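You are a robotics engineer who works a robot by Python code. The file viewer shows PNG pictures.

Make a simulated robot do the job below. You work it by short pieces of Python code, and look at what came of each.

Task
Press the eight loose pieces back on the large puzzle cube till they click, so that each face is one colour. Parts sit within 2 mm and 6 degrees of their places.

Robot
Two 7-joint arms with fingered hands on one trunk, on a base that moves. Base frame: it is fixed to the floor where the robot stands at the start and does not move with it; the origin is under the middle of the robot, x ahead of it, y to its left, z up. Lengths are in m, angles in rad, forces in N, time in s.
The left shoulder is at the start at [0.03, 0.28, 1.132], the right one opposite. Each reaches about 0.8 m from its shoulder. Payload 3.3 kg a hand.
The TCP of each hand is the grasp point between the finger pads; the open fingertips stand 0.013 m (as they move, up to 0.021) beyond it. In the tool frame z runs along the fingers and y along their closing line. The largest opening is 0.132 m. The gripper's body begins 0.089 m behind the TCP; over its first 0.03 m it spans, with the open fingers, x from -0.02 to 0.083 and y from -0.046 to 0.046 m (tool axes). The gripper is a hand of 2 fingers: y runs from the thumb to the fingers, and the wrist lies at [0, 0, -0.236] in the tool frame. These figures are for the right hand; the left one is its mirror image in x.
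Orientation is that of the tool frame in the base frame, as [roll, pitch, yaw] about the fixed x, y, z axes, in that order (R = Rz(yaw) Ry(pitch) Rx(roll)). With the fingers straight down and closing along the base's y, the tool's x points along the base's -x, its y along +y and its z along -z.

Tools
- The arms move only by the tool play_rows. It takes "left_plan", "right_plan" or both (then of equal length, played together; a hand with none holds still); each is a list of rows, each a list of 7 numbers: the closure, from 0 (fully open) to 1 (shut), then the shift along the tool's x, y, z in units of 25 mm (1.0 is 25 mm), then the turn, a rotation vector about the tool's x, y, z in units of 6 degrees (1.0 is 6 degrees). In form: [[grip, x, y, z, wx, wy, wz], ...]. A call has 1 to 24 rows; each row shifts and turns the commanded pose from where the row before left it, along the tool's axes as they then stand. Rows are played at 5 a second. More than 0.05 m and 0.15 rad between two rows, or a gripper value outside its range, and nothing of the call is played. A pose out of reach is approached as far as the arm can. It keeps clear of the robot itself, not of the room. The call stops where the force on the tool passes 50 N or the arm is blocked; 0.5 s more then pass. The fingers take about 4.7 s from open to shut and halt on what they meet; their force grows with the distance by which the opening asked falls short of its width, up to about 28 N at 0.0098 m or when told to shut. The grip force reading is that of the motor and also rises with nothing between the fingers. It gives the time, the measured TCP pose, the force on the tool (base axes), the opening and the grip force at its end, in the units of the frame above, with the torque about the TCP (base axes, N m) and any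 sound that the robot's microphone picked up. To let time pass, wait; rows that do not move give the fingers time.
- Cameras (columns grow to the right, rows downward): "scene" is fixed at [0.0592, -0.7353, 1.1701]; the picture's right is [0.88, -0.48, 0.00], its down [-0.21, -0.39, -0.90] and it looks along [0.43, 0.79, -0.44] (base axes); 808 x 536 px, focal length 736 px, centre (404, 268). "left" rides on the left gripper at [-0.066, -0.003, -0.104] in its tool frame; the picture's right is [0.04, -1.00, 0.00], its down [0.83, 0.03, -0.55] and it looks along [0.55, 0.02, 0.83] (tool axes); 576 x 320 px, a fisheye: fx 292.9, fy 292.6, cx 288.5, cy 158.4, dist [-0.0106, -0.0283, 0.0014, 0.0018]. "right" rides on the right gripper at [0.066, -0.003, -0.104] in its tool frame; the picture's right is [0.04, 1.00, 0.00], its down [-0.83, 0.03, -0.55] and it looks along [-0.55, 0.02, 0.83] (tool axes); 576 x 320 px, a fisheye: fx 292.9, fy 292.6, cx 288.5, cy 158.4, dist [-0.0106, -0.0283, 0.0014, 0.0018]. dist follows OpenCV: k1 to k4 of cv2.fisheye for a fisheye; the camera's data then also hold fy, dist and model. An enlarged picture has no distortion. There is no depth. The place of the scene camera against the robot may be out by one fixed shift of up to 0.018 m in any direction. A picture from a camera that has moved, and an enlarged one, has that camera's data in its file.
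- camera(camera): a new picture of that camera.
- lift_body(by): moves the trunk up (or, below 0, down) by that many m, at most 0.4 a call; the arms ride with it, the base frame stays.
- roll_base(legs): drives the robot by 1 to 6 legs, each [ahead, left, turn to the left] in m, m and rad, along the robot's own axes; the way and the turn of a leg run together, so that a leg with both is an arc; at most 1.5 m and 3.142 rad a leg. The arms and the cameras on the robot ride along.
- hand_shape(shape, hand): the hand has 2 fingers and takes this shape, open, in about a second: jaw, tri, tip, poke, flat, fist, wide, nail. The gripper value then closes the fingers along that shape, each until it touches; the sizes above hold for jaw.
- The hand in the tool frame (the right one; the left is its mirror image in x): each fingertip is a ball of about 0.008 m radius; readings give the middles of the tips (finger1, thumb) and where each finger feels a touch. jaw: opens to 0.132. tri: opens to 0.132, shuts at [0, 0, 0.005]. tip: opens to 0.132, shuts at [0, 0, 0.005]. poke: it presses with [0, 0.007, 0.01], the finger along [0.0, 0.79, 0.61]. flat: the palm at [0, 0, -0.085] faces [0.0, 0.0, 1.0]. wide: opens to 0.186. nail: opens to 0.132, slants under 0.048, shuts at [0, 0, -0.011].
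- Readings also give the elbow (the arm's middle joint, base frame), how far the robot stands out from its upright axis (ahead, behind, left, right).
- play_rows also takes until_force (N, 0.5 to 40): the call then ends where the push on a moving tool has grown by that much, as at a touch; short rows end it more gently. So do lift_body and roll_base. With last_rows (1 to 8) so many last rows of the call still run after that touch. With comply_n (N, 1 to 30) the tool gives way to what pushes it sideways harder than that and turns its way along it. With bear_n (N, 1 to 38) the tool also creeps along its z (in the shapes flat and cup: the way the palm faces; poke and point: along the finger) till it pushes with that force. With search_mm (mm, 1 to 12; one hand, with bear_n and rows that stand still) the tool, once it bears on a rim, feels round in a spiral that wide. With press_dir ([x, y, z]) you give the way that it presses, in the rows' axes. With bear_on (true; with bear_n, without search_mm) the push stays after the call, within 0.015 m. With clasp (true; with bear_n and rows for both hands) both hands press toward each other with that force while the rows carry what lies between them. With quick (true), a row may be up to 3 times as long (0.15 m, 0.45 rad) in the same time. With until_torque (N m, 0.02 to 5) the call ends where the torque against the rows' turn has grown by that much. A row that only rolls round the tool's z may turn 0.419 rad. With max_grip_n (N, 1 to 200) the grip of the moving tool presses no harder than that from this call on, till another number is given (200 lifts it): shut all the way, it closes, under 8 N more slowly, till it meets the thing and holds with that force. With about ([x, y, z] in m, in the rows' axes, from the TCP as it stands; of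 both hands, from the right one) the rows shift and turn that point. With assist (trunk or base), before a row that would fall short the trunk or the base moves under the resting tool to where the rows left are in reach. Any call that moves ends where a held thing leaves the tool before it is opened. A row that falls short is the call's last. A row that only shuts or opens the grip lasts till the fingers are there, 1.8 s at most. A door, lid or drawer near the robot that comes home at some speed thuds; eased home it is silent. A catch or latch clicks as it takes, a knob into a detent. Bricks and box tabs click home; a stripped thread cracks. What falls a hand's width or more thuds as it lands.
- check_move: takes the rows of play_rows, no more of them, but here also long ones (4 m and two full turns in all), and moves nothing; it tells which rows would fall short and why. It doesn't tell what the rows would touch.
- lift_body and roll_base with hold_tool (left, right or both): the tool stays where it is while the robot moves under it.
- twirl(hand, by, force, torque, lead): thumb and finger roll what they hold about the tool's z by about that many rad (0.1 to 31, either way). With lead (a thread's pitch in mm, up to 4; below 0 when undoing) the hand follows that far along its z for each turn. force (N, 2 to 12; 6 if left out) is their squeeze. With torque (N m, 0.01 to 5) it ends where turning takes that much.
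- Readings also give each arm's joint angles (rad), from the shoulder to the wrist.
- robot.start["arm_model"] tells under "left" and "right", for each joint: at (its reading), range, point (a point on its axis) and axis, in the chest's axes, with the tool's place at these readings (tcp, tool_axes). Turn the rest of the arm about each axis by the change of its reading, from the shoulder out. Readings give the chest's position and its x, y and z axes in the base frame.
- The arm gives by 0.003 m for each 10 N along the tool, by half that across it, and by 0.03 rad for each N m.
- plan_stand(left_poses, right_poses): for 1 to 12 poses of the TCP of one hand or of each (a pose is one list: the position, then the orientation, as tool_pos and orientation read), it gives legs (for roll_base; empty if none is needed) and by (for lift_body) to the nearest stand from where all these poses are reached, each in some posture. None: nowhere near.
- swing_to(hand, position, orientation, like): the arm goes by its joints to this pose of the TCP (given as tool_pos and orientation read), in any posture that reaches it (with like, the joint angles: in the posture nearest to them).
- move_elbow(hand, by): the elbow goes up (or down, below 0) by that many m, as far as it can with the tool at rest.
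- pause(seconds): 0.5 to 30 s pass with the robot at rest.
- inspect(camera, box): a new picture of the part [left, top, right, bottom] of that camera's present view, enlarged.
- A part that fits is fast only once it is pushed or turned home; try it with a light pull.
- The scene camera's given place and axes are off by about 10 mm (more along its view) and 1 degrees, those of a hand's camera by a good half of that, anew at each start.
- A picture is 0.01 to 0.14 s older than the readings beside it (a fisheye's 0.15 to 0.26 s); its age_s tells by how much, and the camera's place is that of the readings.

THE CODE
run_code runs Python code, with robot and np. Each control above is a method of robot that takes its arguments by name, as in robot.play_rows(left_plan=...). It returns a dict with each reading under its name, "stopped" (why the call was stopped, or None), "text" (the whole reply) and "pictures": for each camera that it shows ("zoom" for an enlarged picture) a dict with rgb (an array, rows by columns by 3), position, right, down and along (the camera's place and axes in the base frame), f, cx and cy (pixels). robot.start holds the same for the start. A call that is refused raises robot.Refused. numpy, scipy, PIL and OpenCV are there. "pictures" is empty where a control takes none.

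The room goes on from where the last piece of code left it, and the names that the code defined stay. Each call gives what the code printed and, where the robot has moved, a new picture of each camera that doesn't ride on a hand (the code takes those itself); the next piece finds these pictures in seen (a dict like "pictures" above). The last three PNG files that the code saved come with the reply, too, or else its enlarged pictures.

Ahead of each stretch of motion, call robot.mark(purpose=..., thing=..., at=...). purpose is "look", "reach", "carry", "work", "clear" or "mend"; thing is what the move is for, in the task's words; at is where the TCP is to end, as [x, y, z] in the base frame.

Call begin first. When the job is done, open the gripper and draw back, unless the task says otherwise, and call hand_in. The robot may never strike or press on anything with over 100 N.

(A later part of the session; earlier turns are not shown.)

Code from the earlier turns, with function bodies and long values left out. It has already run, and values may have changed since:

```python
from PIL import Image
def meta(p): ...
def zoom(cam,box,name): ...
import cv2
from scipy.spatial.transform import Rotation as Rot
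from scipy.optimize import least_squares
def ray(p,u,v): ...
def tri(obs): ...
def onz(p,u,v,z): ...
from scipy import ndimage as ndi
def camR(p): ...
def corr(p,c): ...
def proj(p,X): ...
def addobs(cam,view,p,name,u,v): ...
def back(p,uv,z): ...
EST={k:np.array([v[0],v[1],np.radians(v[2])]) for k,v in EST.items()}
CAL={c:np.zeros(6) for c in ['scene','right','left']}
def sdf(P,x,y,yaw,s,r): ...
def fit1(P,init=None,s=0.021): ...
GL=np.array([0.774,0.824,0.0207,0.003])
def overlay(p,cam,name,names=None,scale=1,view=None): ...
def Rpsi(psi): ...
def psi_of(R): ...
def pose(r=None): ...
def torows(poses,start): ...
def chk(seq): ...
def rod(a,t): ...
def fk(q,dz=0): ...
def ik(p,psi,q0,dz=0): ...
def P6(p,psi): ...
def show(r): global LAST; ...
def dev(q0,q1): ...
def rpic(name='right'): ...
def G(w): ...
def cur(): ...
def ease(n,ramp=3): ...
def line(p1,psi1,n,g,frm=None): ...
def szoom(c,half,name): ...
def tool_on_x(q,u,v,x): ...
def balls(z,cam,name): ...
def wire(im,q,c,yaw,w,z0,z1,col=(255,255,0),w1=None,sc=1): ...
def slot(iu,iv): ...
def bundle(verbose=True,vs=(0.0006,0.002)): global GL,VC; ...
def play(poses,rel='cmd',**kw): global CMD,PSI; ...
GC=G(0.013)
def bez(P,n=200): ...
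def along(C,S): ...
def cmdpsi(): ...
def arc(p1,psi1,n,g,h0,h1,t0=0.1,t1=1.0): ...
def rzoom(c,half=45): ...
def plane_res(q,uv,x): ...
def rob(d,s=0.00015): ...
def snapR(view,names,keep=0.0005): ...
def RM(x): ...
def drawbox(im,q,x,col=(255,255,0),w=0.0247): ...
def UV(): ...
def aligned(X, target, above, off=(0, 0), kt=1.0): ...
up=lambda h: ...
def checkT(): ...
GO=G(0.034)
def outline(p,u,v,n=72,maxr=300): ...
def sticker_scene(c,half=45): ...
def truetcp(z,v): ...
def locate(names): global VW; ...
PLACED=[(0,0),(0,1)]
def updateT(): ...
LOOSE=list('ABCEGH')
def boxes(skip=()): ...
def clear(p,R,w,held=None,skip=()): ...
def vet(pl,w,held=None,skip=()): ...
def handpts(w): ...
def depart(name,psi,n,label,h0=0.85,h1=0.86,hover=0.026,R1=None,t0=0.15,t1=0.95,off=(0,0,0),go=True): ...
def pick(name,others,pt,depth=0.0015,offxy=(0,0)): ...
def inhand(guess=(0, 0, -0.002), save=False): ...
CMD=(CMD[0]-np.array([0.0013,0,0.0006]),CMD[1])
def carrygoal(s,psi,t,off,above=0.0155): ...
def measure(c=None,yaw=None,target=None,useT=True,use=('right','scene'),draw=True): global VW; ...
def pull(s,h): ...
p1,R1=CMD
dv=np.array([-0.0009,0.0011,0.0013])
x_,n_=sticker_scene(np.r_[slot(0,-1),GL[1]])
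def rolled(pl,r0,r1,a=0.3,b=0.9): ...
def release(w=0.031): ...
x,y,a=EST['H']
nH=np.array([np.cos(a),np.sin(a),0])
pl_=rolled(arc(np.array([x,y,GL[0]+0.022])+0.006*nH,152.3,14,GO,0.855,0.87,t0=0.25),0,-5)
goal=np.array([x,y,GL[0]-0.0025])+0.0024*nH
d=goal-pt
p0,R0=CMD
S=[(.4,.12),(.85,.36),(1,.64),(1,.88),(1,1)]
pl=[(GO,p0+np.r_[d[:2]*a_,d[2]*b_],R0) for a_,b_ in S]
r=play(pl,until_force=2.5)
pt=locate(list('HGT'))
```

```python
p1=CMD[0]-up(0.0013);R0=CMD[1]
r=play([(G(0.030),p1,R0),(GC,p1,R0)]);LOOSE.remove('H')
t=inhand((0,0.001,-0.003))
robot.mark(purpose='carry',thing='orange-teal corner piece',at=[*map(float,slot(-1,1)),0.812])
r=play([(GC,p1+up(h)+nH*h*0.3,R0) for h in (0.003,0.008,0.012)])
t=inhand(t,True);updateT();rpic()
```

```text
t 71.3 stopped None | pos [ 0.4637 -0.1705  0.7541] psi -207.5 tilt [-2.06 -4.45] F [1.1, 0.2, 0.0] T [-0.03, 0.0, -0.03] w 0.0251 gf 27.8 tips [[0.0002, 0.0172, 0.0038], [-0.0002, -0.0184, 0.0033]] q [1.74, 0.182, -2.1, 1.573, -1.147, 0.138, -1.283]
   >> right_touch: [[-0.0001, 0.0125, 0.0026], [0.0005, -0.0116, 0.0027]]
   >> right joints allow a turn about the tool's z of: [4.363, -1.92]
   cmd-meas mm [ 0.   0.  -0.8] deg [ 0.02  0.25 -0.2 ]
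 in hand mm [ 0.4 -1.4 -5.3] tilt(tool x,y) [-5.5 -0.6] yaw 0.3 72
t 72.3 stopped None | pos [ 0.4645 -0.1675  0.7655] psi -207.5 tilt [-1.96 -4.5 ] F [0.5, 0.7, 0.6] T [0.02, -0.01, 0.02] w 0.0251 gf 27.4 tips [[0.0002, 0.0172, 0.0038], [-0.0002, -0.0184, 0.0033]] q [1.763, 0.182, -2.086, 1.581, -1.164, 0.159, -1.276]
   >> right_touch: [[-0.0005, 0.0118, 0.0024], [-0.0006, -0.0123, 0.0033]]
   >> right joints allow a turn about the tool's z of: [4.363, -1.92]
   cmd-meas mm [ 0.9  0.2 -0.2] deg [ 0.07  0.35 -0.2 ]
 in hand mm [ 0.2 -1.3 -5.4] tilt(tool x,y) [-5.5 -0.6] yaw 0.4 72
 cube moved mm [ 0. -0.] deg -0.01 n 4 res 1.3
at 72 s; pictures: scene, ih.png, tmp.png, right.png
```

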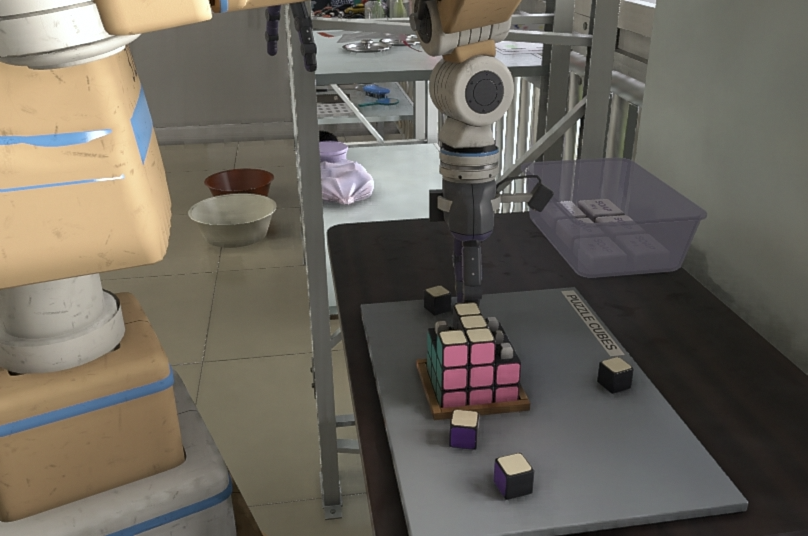

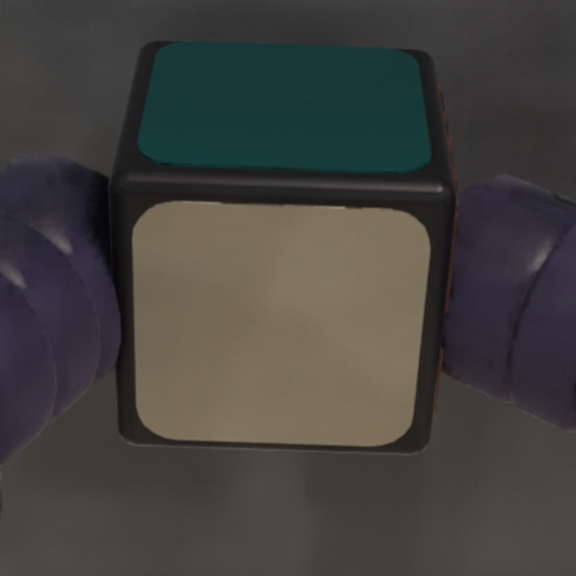

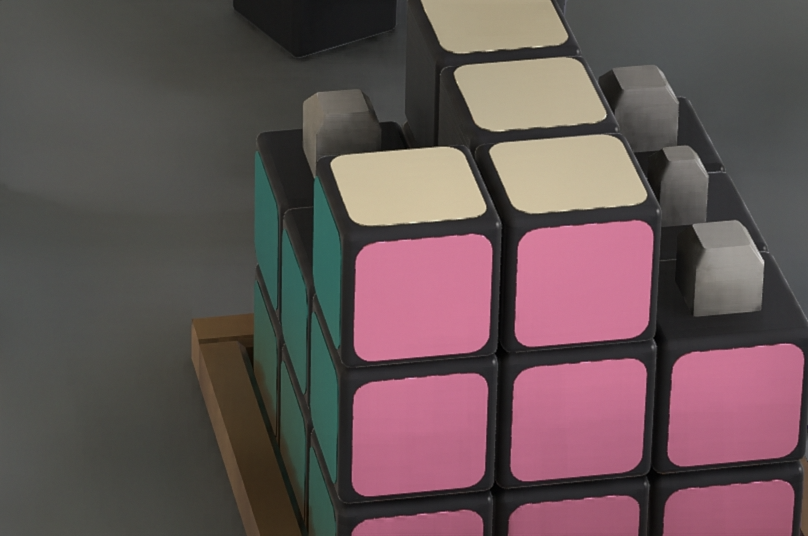

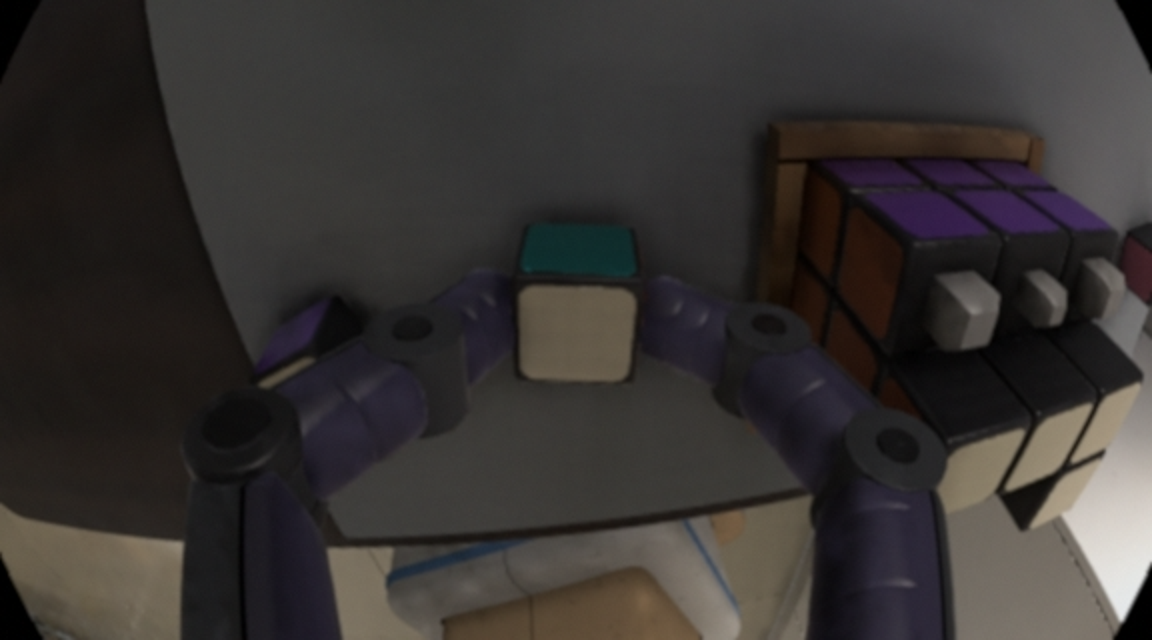

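```python
def clear(p,R,w,held=None,skip=()):
    H=handpts(w);W=p+R.apply(H[:,:3]);rad=H[:,3]
    if held is not None:
        g=np.linspace(-.0122,.0122,9);Q=np.array([[i,j,k] for i in g for j in g for k in (0,.006,.0125,.019,.0247)])+held;W=np.r_[W,p+R.apply(Q)];rad=np.r_[rad,np.zeros(len(Q))]
    best=(9,'')
    for n,c,a,h,z0,z1 in boxes(skip):
        L=Rot.from_euler('z',-a).apply(W-[c[0],c[1],(z0+z1)/2]);Q=np.abs(L)-[h,h,(z1-z0)/2]
        d=(np.linalg.norm(np.maximum(Q,0),axis=1)+np.minimum(Q.max(1),0)-rad).min();best=min(best,(round(float(d),4),n))
    return best
psi=np.degrees(EST['T'][2])-90
tg=carrygoal((-1,1),psi,t,(-0.0035,0.0),0.016)
pl_=rolled(arc(tg,psi,23,GC,0.85,0.87,t0=0.0,t1=0.96),-5,0.4,0.25,0.8);vet(pl_,0.022,t)
print(robot.check_move(right_plan=torows(pl_,CMD))['text'])
```

```text
[(11, 'p(0, 1)'), (12, 'p(0, 1)'), (17, 'p(0, 1)'), (20, 'p(0, 1)'), (23, 'p(0, 1)'), (27, 'p(0, 1)'), (33, 'p(0, 1)'), (40, 'p(0, 1)'), (40, 'p(0, 1)'), (40, 'p(0, 1)'), (37, 'p(0, 1)'), (32, 'p(0, 1)'), (29, 'p(0, 1)'), (26, 'p(0, 1)'), (24, 'p(0, 1)'), (23, 'p(0, 1)'), (21, 'p(0, 1)'), (17, 'p(0, 1)'), (11, 'p(0, 1)'), (4, 'p(0, 1)'), (3, 'p(0, 1)'), (4, 'p(0, 0)'), (4, 'p(0, 0)')]
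 max step 8.449002480070249 mm 8.369010203910351 deg
every row is in reach
right fingertips at the last pose, as now bent (base frame): [[0.403, -0.201, 0.814], [0.391, -0.234, 0.814]]
at 72 s; pictures: scene
```

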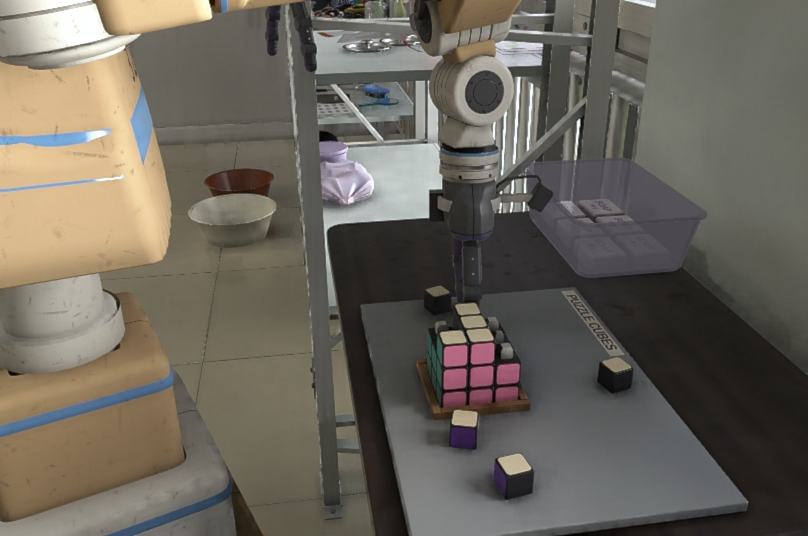

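```python
r=play(pl_);PSI=psi
if not r['stopped']:
    t=inhand(t);VW=np.zeros(3);X=measure(c=pose()[0]+pose()[1].apply(t),target=(-1,1))
rpic()
```

```text
t 77.1 stopped None | pos [ 0.3963 -0.2172  0.8184] psi -20.8 tilt [-0.07 -0.5 ] F [0.7, 0.1, -0.3] T [0.0, 0.0, 0.0] w 0.0251 gf 27.9 tips [[0.0002, 0.0172, 0.0038], [-0.0002, -0.0184, 0.0033]] q [1.895, 0.52, -1.972, 2.145, -1.232, 0.063, 1.953]
   >> right_touch: [[0.0005, 0.0115, 0.0037], [-0.0001, -0.0109, 0.0024]]
   >> right joints allow a turn about the tool's z of: [1.047, -5.061]
   cmd-meas mm [ 1.2 -0.2 -1.1] deg [ 0.13  0.07 -0.16]
 in hand mm [ 0.5 -1.5 -5.1] tilt(tool x,y) [-0.2 -0.7] yaw 0.4 72
 piece top [ 0.3951 -0.2196  0.823 ] tilt [-0.  -0.7] yaw 69.5 ['right'] inl [72] true-cmd mm [-1.3 -1.   0.5]
 in tool mm [ 0.5 -1.5 -5.2] above cube top mm 16.2
 off (u,v) mm: top [-4.74 -1.62] bottom [-4.46 -1.52] dyaw 0.5
at 77 s; pictures: scene, sz.png, right.png
```

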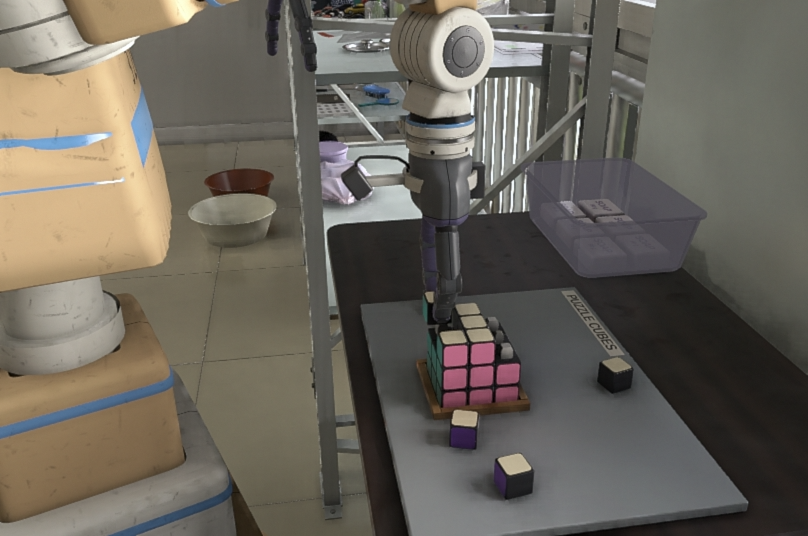

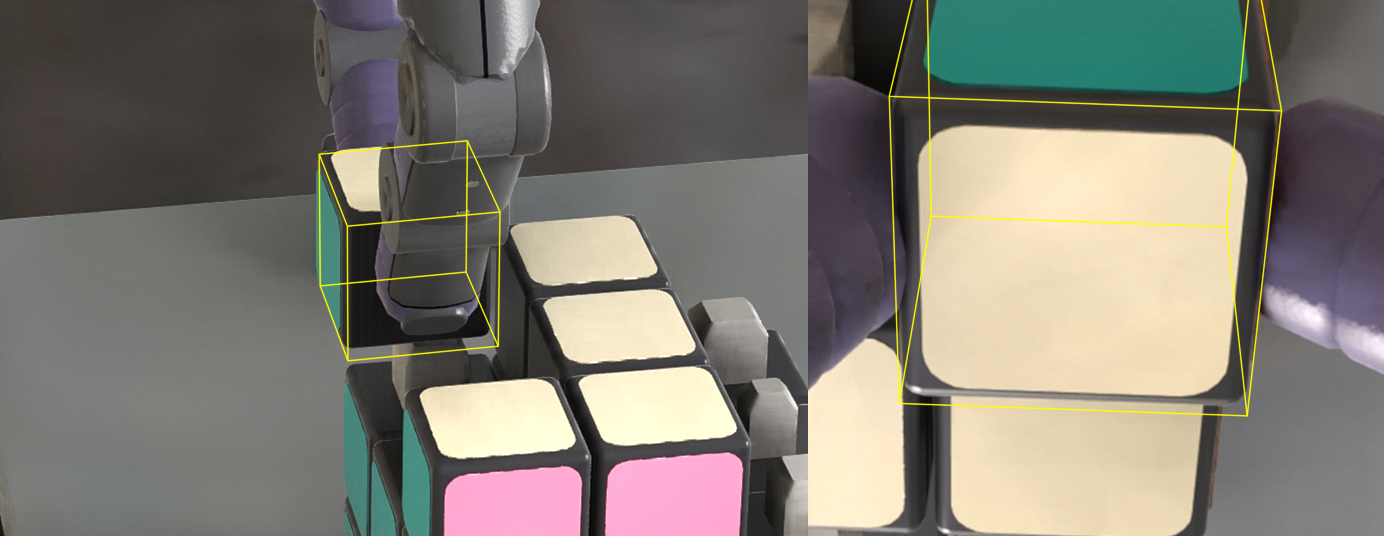

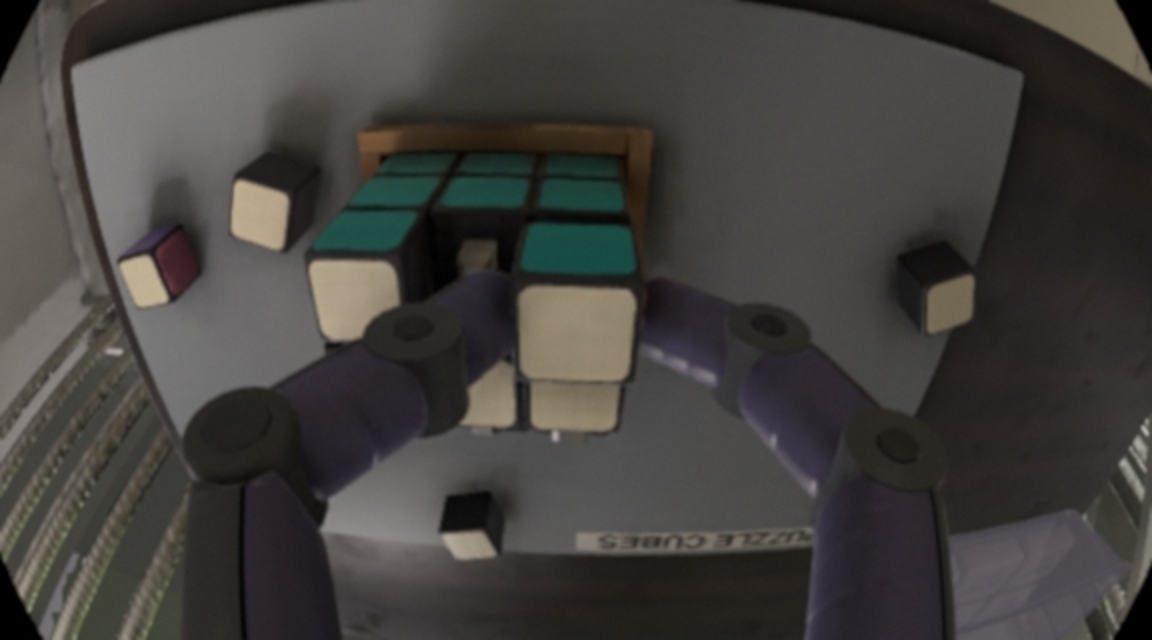

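```python
def part_outline(z,q,X,gate=0.003):
    # outline points of a partly hidden cream sticker near its predicted pose
    im=cv2.GaussianBlur(z['rgb'].astype(np.float32),(0,0),1.5);R_,G_,B_=im[...,0],im[...,1],im[...,2]
    cream=(G_>55)&(G_>0.84*R_)&(G_<1.03*R_)&(B_<0.88*G_)&(B_>0.55*G_)
    g=np.linspace(-.007,.007,5);S=proj(q,X[:3]+RM(X).apply([[i,j,0] for i in g for j in g]))
    D=ndi.distance_transform_edt(cream);S=[s for s in S if 0<s[0]<im.shape[1] and 0<s[1]<im.shape[0]]
    if not S: return None
    s=max(S,key=lambda s:D[int(s[1]),int(s[0])])
    if D[int(s[1]),int(s[0])]<6: return None
    o=outline(z,*s,n=90)
    if len(o)<10: return None
    dirn=(o-s)/np.linalg.norm(o-s,axis=1)[:,None];inn=np.clip((o-4*dirn).astype(int),0,[im.shape[1]-1,im.shape[0]-1])
    k=cream[inn[:,1],inn[:,0]]&(np.abs(plane_res(q,o,X))<gate)
    return o[k] if k.sum()>=25 else None
def measure(c,target=None,yaw=None,draw=True,loose=True):
    global VW
    p,R=pose();c=np.array(c,float)
    if yaw is None: yaw=EST['T'][2]
    zr=rzoom(c,50);zs=szoom(c-[0,0,0.018],45,'sz');refs=[];v0=np.r_[camR(zr).T@VW,0,0,0]
    q=corr(robot.camera(camera='right')['pictures']['right'],CAL['right'])
    L=[np.r_[slot(*s),GL[1],0,0,EST['T'][2]] for s in PLACED if s!=target]+[np.r_[EST[n][:2],GL[0],0,0,EST[n][2]] for n in LOOSE if loose]
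    for Tx in L:
        cu=proj(q,Tx[:3])[0]
        if not(40<cu[0]<536 and 25<cu[1]<290): continue
        zT=rzoom(Tx[:3],48);oT=part_outline(zT,corr(zT,CAL['right']+v0),Tx)
        if oT is not None: refs.append((zT,oT,Tx))
    x=np.r_[c,0,0,yaw,v0];qs=corr(zs,CAL['scene'])
    o_r=part_outline(zr,corr(zr,CAL['right']+v0),x[:6],0.005);o_s=part_outline(zs,qs,x[:6],0.005)
    def res(x,parts=False):
        v=x[6:];R_=[]
        if o_r is not None: R_.append(plane_res(corr(zr,CAL['right']+v),o_r,x[:6]))
        if o_s is not None: R_.append(plane_res(qs,o_s,x[:6]))
        for zT,oT,Tx in refs: R_.append(plane_res(corr(zT,CAL['right']+v),oT,Tx)*(1 if Tx[2]>0.79 else 0.3))
        if parts: return R_
        return np.concatenate([rob(d,SC) for d in R_]+[v[:3]/0.0015,v[3:]/0.004,x[3:5]/0.1,(x[:3]-c)/0.01])
    for SC in (0.0005,0.00012): x=least_squares(res,x,x_scale=[.001]*3+[.05]*3+[.001]*6,max_nfev=60).x
    pt=truetcp(zr,x[6:]);VW=pt-p
    print(' piece top',np.round(x[:3],4),'tilt',np.round(np.degrees(x[3:5]),1),'cams',o_r is not None,o_s is not None,'inl',[(int((np.abs(d)<.0003).sum()),len(d)) for d in res(x,True)],'true-cmd mm',np.round((pt-CMD[0])*1000,1))
    print(' in tool mm',np.round(R.inv().apply(x[:3]-pt)*1000,1),'above cube top mm %.1f'%((x[2]-GL[1])*1000))
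    bot=x[:3]+RM(x).apply([0,0,-0.025])
    if target is not None:
        print(' off (u,v) mm: top',np.round(UV()@(x[:2]-slot(*target))*1000,2),'bottom',np.round(UV()@(bot[:2]-slot(*target))*1000,2),'dyaw %.1f'%((np.degrees(x[5]-EST['T'][2])+45)%90-45))
    a=np.clip(zs['rgb']*1.4,0,255).astype(np.uint8);b=np.clip(zr['rgb']*1.5,0,255).astype(np.uint8)
    if draw: drawbox(a,qs,x);drawbox(b,corr(zr,CAL['right']+x[6:]),x)
    Image.fromarray(np.hstack([a,b[20:556]])).save('sz.png')
    return x[:6]
X=measure(c=X[:3],target=(-1,1))
X=measure(c=X[:3],target=(-1,1),loose=False)
```

```text
piece top [ 0.3951 -0.2184  0.8234] tilt [ 0.4 -0.4] cams True True inl [(90, 90), (61, 71), (36, 38), (59, 60), (64, 70), (73, 73), (90, 90), (90, 90)] true-cmd mm [-0.9  0.   0.3]
 in tool mm [ 1.  -1.6 -5.8] above cube top mm 16.6
 off (u,v) mm: top [-5.17 -0.51] bottom [-5.05 -0.26] dyaw 0.6
 piece top [ 0.395  -0.2185  0.8235] tilt [ 0.3 -0.3] cams True True inl [(90, 90), (64, 73), (36, 38), (60, 61), (65, 72)] true-cmd mm [-0.8 -0.   0.2]
 in tool mm [ 1.1 -1.6 -5.9] above cube top mm 16.7
 off (u,v) mm: top [-5.2  -0.59] bottom [-5.12 -0.42] dyaw 0.6
at 77 s; pictures: sz.png
```

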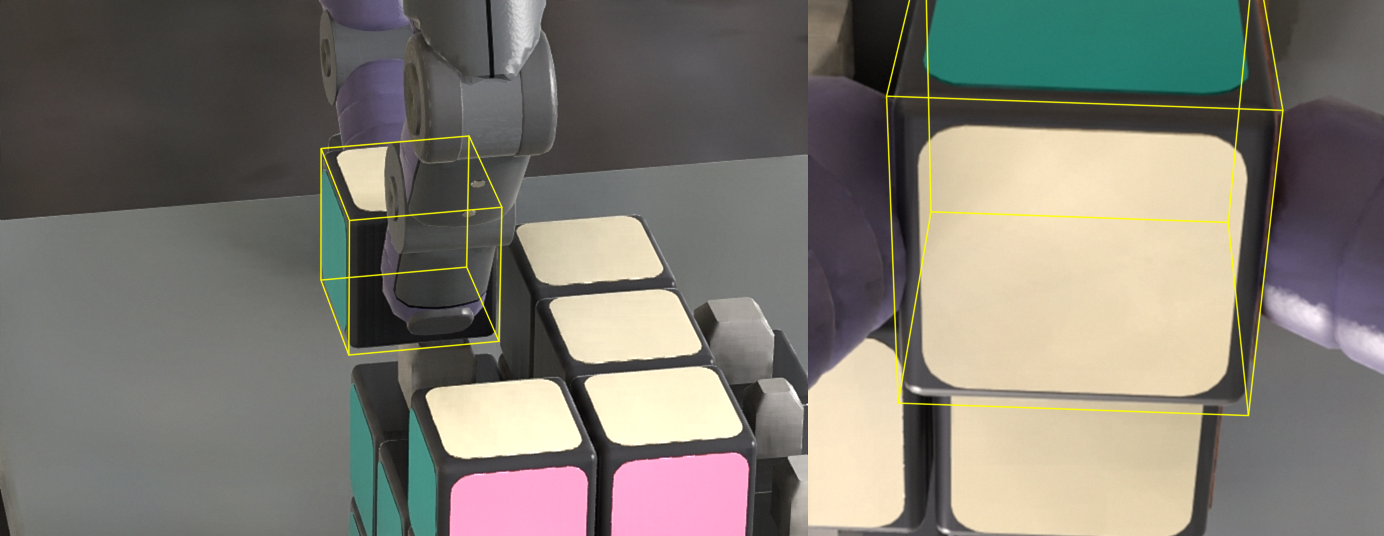

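```python
def seat(X,s,label,off,t,extra=0.0026,uf=9):
    robot.mark(purpose='work',thing=label,at=[*map(float,slot(*s)),float(GL[1]+t[2])])
    p1,R1=aligned(X,s,0.0,off,kt=0.7)
    pm=(CMD[0]+p1)/2;pm[2]=(CMD[0][2]+p1[2]+0.0147)/2
    r=play([(GC,pm,R1)]+[(GC,p1+up(h),R1) for h in (0.0147,0.0135,0.011,0.008,0.005,0.0025,0.0005,-extra/2,-extra)],until_force=uf)
    return r,measure(c=pose()[0]+VW+pose()[1].apply(t),target=s,draw=False)
r,X=seat(X,(-1,1),'orange-teal corner piece',(-0.0004,0),t)
```

```text
t 79.9 stopped stopped in row 10 (right hand): the force on the tool changed by as much as was asked; the commanded pose now lies on the row's line, as far along as the tool got | pos [ 0.4022 -0.2195  0.8007] psi -21.6 tilt [ 0.04 -0.67] F [-0.2, -0.4, 2.3] T [-0.04, 0.0, 0.02] w 0.0251 gf 28.2 tips [[0.0002, 0.0172, 0.0038], [-0.0001, -0.0171, 0.0026]] q [1.864, 0.504, -2.016, 2.105, -1.197, 0.021, 1.936]
   >> right_touch: [[-0.0005, 0.0122, 0.0027], [0.0001, -0.0136, 0.0041]]
   >> right joints allow a turn about the tool's z of: [1.047, -4.887]
   >> heard: snap
   >> stopped in row 10 (right hand): the force on the tool changed by as much as was asked; the commanded pose now lies on the row's line, as far along as the tool got
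   cmd-meas mm [0. 0. 0.] deg [0. 0. 0.]
 piece top [ 0.4001 -0.2195  0.807 ] tilt [0.2 0.4] cams True True inl [(90, 90), (59, 84), (25, 25), (82, 82), (68, 77), (66, 66), (90, 90), (90, 90)] true-cmd mm [-0.9  0.8 -0. ]
 in tool mm [ 0.8 -1.2 -6.3] above cube top mm 0.3
 off (u,v) mm: top [-0.12  0.28] bottom [-0.32  0.31] dyaw -0.2
at 80 s; pictures: scene, sz.png
```

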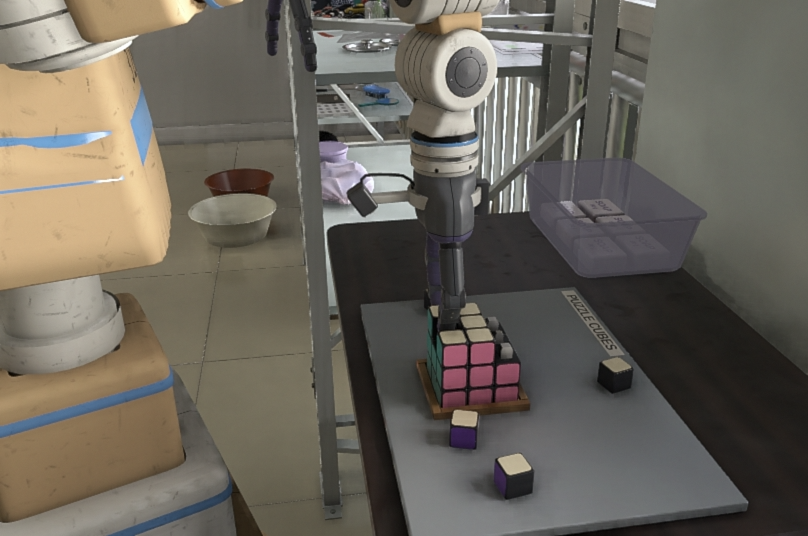

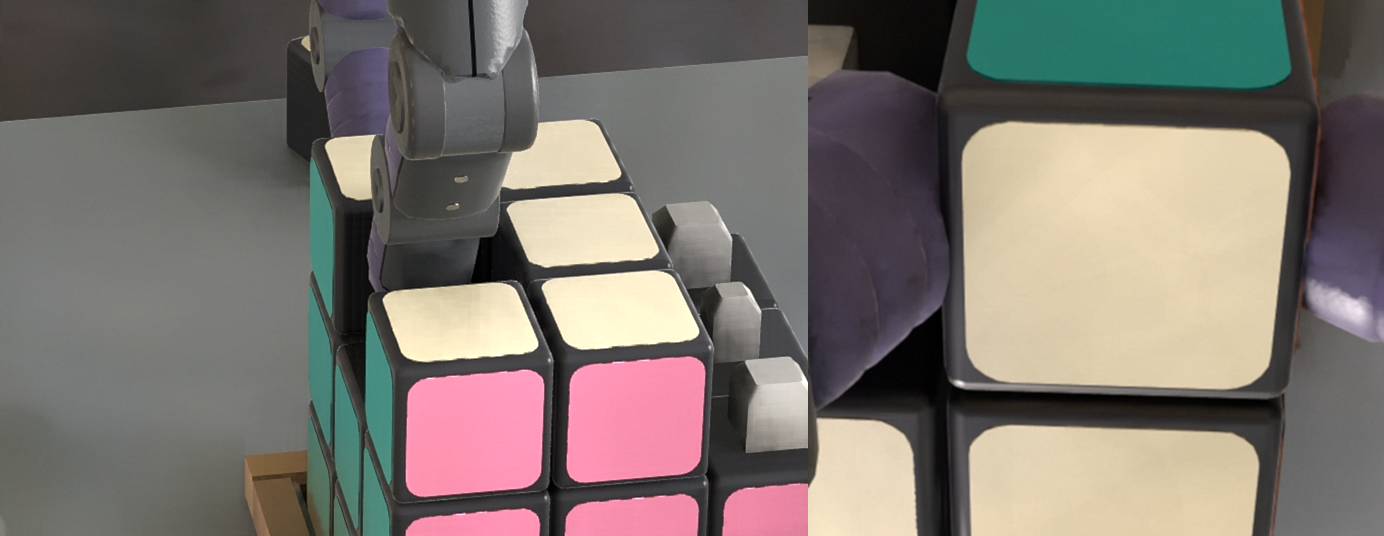

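```python
PLACED.append((-1,1))
p0,R0=CMD;vv=np.r_[UV()[1],0]
robot.mark(purpose='clear',thing='puzzle cube',at=[*map(float,p0+up(0.02))])
r=play([(G(0.018),p0+vv*0.0005,R0),(G(0.024),p0+vv*0.0012,R0),(G(0.030),p0+vv*0.0012,R0)])
x,y,a=EST['G']
pl_=arc([x,y,GL[0]+0.024],np.degrees(a),13,GO,0.85,0.85,t0=0.3)
pl_=[(G(0.030) if i<2 else g,p,a_) for i,(g,p,a_) in enumerate(pl_)];vet(pl_,0.034)
if 'pop' not in r['text']:
    robot.mark(purpose='reach',thing='orange-purple corner piece',at=[float(x),float(y),0.756])
    play(pl_)
    updateT();pt=locate(list('GT'))
rpic();szoom(np.r_[slot(0,0),0.79],50,'sz')
```

```text
t 80.8 stopped None | pos [ 0.4009 -0.2188  0.8021] psi -21.6 tilt [ 0.04 -0.67] F [-0.1, -0.3, 2.9] T [-0.06, 0.01, -0.01] w 0.0291 gf 0.2 tips [[-0.0002, 0.0193, 0.0039], [-0.0002, -0.0205, 0.003]] q [1.864, 0.499, -2.014, 2.101, -1.199, 0.024, 1.937]
   >> right_touch: [-, [-0.0001, -0.019, 0.0078]]
   >> right joints allow a turn about the tool's z of: [1.047, -4.887]
   cmd-meas mm [ 1.7  0.4 -1.4] deg [0. 0. 0.]
[(-2, 'peg(-1, 0)'), (2, 'p(-1, 1)'), (12, 'p(-1, 1)'), (22, 'p(-1, 1)'), (24, 'p(-1, 1)'), (30, 'p(-1, 1)'), (41, 'p(0, 1)'), (54, 'p(0, 1)'), (51, 'G'), (38, 'G'), (26, 'G'), (17, 'G'), (15, 'G')]
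 max step 19.273792341318185 mm 2.9052167124446 deg
t 83.8 stopped None | pos [ 0.4693 -0.0987  0.7813] psi 1.0 tilt [-0.17 -0.15] F [0.5, -0.4, -0.2] T [-0.02, -0.01, -0.02] w 0.0345 gf 0.0 tips [[0.0006, 0.0246, 0.0049], [0.0, -0.0247, 0.0041]] q [1.796, 0.049, -2.053, 1.525, -1.108, 0.197, 1.463]
   >> right joints allow a turn about the tool's z of: [1.571, -4.712]
   cmd-meas mm [ 0.2 -1.7 -0.4] deg [ 0.15 -0.17 -0.18]
 cube moved mm [0.08 0.59] deg -0.22 n 5 res 1.8
 located by ['G'] true [ 0.4678 -0.0974  0.782 ] true-read [-1.5  1.3  0.7] true-cmd [-1.7  3.   1.2]
at 84 s; pictures: scene, tmp.png, right.png, sz.png
```

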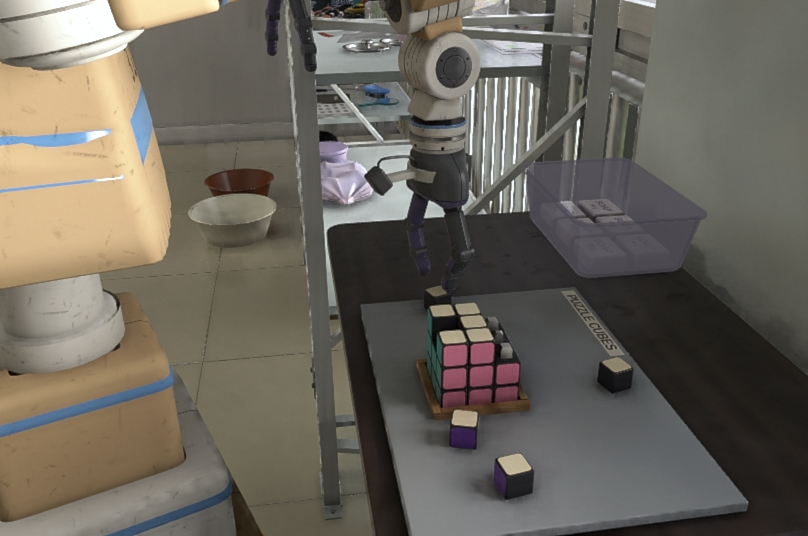

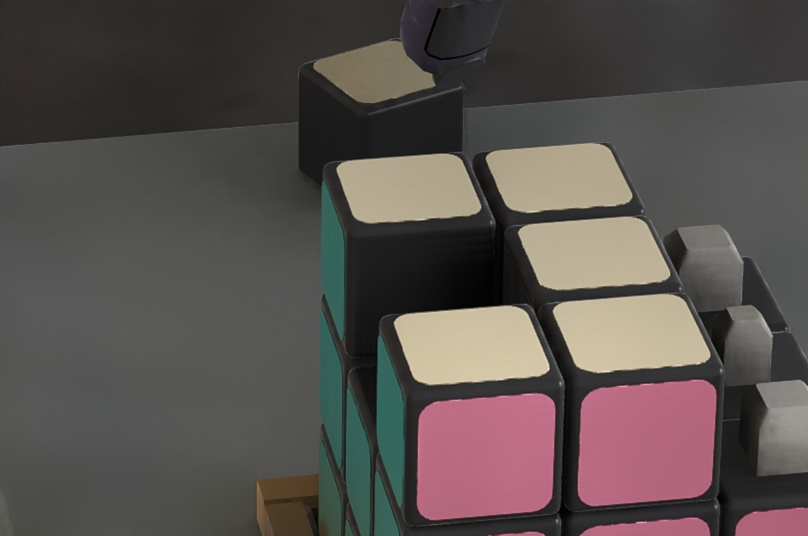

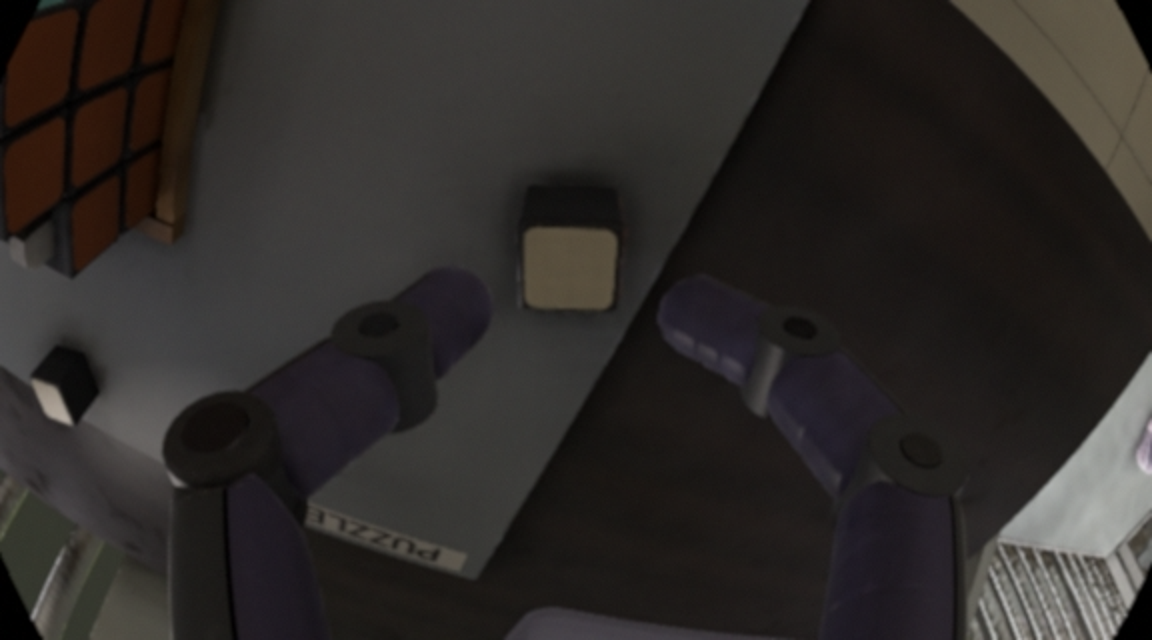

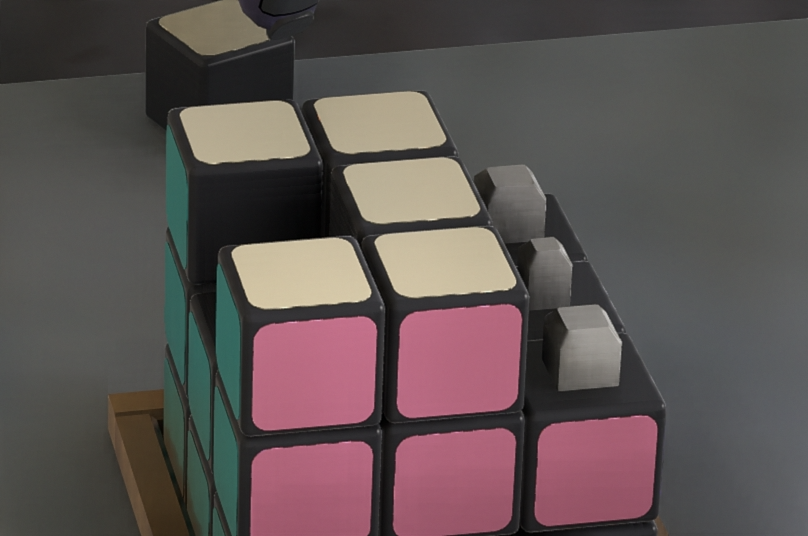

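```python
def pick(name,others,pt,label,s,depth=0.0011):
    x,y,a=EST[name];goal=np.array([x,y,GL[0]-depth]);d=goal-pt+up(0.0003);p0,R0=CMD
    S=[(.4,.12),(.85,.36),(1,.64),(1,.88),(1,1)]
    pl=[(GO,p0+np.r_[d[:2]*a_,d[2]*b_],R0) for a_,b_ in S];vet(pl,0.034,skip=(name,))
    r=play(pl)
    pt=locate([name]+others);e=goal-pt;print(' left to go mm',np.round(e*1000,1));inhand()
    if np.abs(e).max()>0.003: return None
    p1=CMD[0]+e*(np.abs(e)>0.0003)
    r=play([(G(0.030),p1,R0),(GC,p1,R0)]);LOOSE.remove(name)
    t=inhand()
    robot.mark(purpose='carry',thing=label,at=[*map(float,slot(*s)),0.812])
    if t[2]>-0.0008: print('shallow');return t
    r=play([(GC,p1+up(h),R0) for h in (0.003,0.008,0.012)])
    return inhand(t,True)
t=pick('G',[],pt,'orange-purple corner piece',(1,1))
```

```text
[(64, 'p(0, 1)'), (62, 'p(0, 1)'), (60, 'p(0, 1)'), (60, 'p(0, 1)'), (60, 'p(0, 1)')]
 max step 7.295057882032571 mm 0.0 deg
t 85.0 stopped None | pos [ 0.4711 -0.102   0.7546] psi 1.0 tilt [-0.05 -0.15] F [-0.5, -0.5, -0.1] T [0.03, -0.02, 0.0] w 0.0345 gf 0.1 tips [[0.0006, 0.0246, 0.0049], [0.0, -0.0247, 0.0041]] q [1.735, 0.044, -2.084, 1.48, -1.077, 0.159, 1.431]
   >> right joints allow a turn about the tool's z of: [1.745, -4.712]
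   cmd-meas mm [ 0.2 -1.4  0.3] deg [ 0.15 -0.05 -0.12]
 located by ['G'] true [ 0.4701 -0.101   0.7555] true-read [-1.   1.   0.9] true-cmd [-1.1  2.4  0.6]
 left to go mm [-0.6  0.6  0.3]
 in hand mm [ 0.5  0.6 -1.2] tilt(tool x,y) [ 0.2 -0.6] yaw -0.4 72
t 86.3 stopped None | pos [ 0.4695 -0.1018  0.7544] psi 1.0 tilt [-0.05 -0.15] F [0.3, -0.1, 0.6] T [0.02, 0.0, -0.01] w 0.0261 gf 27.5 tips [[-0.0004, 0.0159, 0.0027], [0.0, -0.0188, 0.0034]] q [1.733, 0.042, -2.082, 1.484, -1.077, 0.155, 1.435]
   >> right_touch: [[0.0002, 0.0104, 0.0032], [0.0, -0.013, 0.002]]
   >> right joints allow a turn about the tool's z of: [1.745, -4.712]
   cmd-meas mm [ 1.1 -1.   0.5] deg [ 0.15 -0.05 -0.12]
 in hand mm [-0.1 -2.5 -3.7] tilt(tool x,y) [-1.7 -0.6] yaw 0.1 72
t 87.4 stopped None | pos [ 0.4703 -0.1011  0.767 ] psi 1.0 tilt [-0.05 -0.15] F [-0.3, -0.8, -1.5] T [0.04, 0.03, 0.01] w 0.0247 gf 28.0 tips [[-0.0004, 0.0159, 0.0027], [0.0, -0.0188, 0.0034]] q [1.759, 0.049, -2.065, 1.501, -1.098, 0.173, 1.443]
   >> right_touch: [[0.0, 0.012, 0.0025], [0.0003, -0.0133, 0.003]]
   >> right joints allow a turn about the tool's z of: [1.745, -4.712]
   cmd-meas mm [ 0.3 -1.7 -0.1] deg [ 0.15 -0.05 -0.12]
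 in hand mm [ 0.2 -2.2 -3.3] tilt(tool x,y) [-1.5 -0.5] yaw -0.1 72
at 87 s; pictures: scene, ih.png
```

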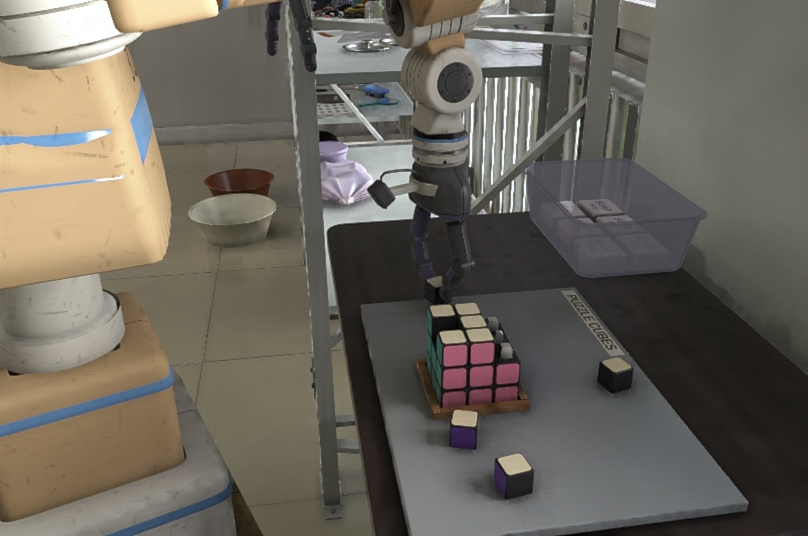

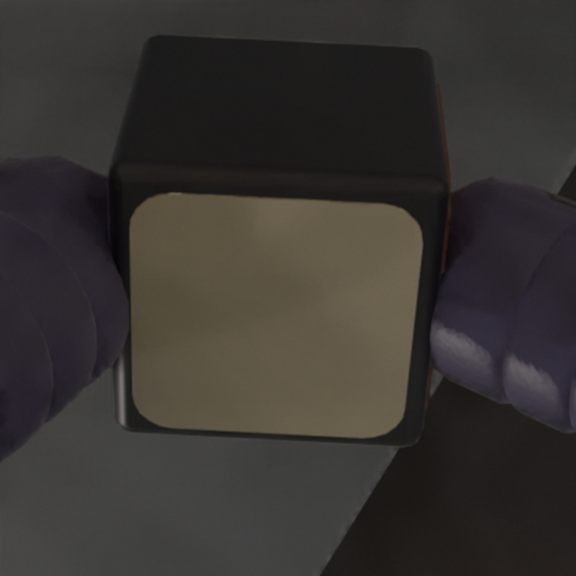

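```python
CMD=(CMD[0]-np.array([0.0004,-0.0012,0.0]),CMD[1])
psi=np.degrees(EST['T'][2])-90
tg=carrygoal((1,1),psi,t,(0.0045,0.0),0.016)
pl_=rolled(arc(tg,psi,11,GC,0.825,0.865,t0=0.0,t1=0.75),0,1.0,0.2,0.8);vet(pl_,0.022,t)
r=play(pl_);PSI=psi
if not r['stopped']:
    t=inhand(t);VW=np.zeros(3);X=measure(c=pose()[0]+pose()[1].apply(t),target=(1,1))
rpic()
```

```text
[(64, 'p(0, 1)'), (66, 'p(0, 1)'), (70, 'p(0, 1)'), (70, 'p(0, 1)'), (58, 'p(0, 1)'), (41, 'p(0, 1)'), (25, 'p(0, 1)'), (11, 'p(0, 1)'), (6, 'p(0, 1)'), (5, 'p(0, 0)'), (4, 'peg(1, 1)')]
 max step 23.51869820991636 mm 3.2766585950791502 deg
t 89.8 stopped None | pos [ 0.4516 -0.2372  0.8203] psi -21.1 tilt [-0.68 -0.82] F [-1.2, 0.0, -0.6] T [0.02, 0.01, 0.03] w 0.0247 gf 28.4 tips [[-0.0004, 0.0159, 0.0027], [0.0, -0.0188, 0.0034]] q [1.897, 0.518, -2.012, 1.874, -1.23, 0.147, 1.695]
   >> right_touch: [[0.0006, 0.0114, 0.0031], [-0.0006, -0.0127, 0.0036]]
   >> right joints allow a turn about the tool's z of: [1.222, -4.712]
   cmd-meas mm [ 0.5  0.3 -0.9] deg [-0.12 -0.32 -0.15]
 in hand mm [-0.  -1.7 -3.4] tilt(tool x,y) [-0.9 -0.2] yaw -0.1 71
 piece top [ 0.4518 -0.2381  0.8237] tilt [ 0.9 -0.6] cams True True inl [(90, 90), (35, 77), (90, 90), (82, 90), (90, 90), (67, 67)] true-cmd mm [0.4 0.3 0.7]
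 in tool mm [ 0.2 -1.7 -3.6] above cube top mm 17.0
 off (u,v) mm: top [4.89 0.98] bottom [5.   1.45] dyaw 0.1
at 90 s; pictures: scene, sz.png, right.png
```

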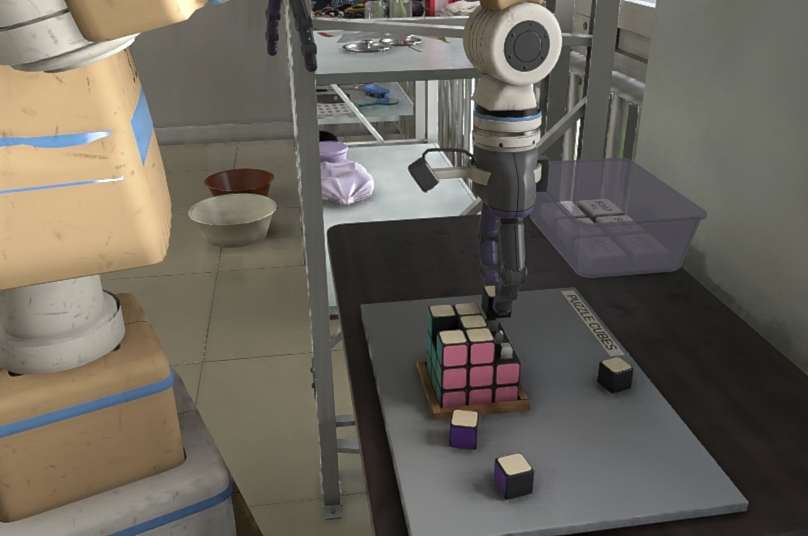

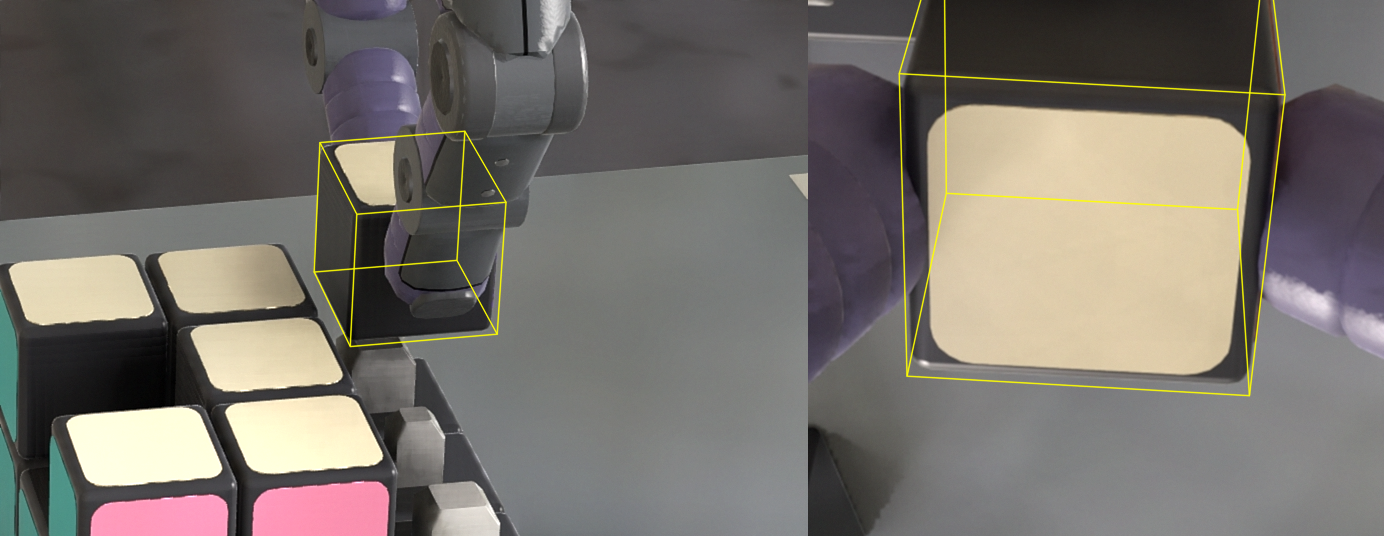

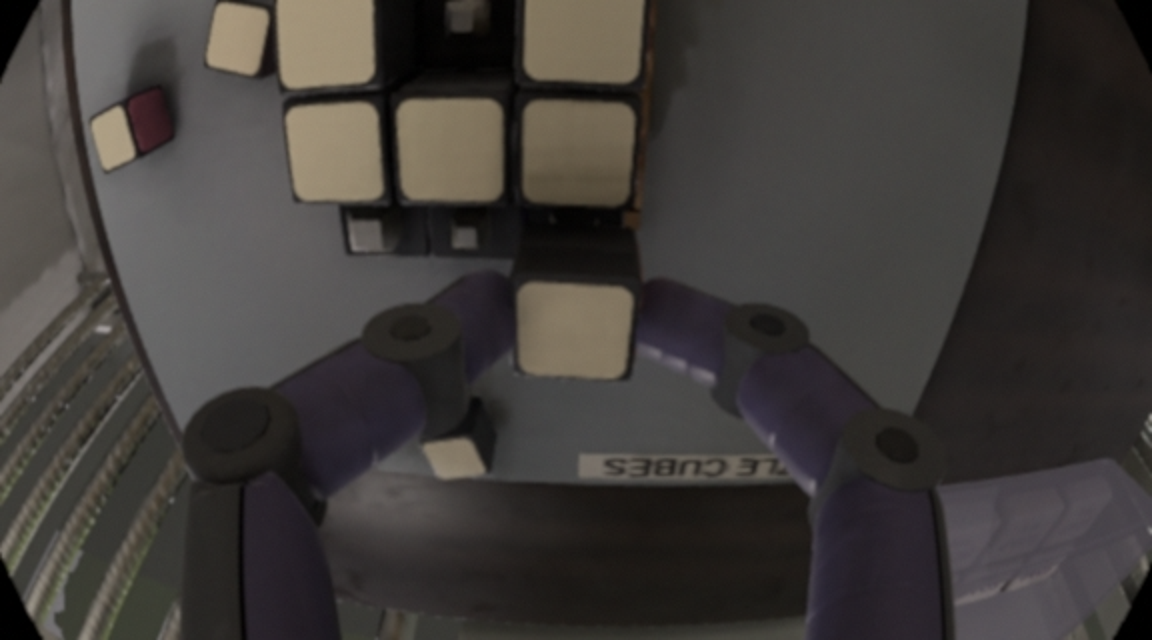

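```python
r,X=seat(X,(1,1),'orange-purple corner piece',(0.0003,0),t)
```

```text
t 92.1 stopped None | pos [ 0.4477 -0.2377  0.8022] psi -21.2 tilt [-1.05 -1.6 ] F [-1.1, 0.7, 8.5] T [-0.01, -0.01, -0.01] w 0.0248 gf 27.7 tips [[-0.0004, 0.0159, 0.0027], [0.0, -0.0188, 0.0034]] q [1.871, 0.494, -2.049, 1.862, -1.197, 0.122, 1.705]
   >> right_touch: [[0.0001, 0.0115, 0.0028], [0.0002, -0.013, 0.0027]]
   >> right joints allow a turn about the tool's z of: [1.396, -4.712]
   >> heard: snap
   cmd-meas mm [-0.2  1.5 -2.4] deg [ 0.02 -0.26 -0.09]
 piece top [ 0.4471 -0.2372  0.8069] tilt [0.1 0. ] cams True True inl [(90, 90), (64, 72), (90, 90), (90, 90), (90, 90), (90, 90), (88, 88), (65, 65), (74, 79)] true-cmd mm [ 0.9 -0.1  2.4]
 in tool mm [ 0.8 -1.4 -4.6] above cube top mm 0.1
 off (u,v) mm: top [0.21 0.1 ] bottom [0.19 0.12] dyaw 0.0
at 92 s; pictures: scene, sz.png
```

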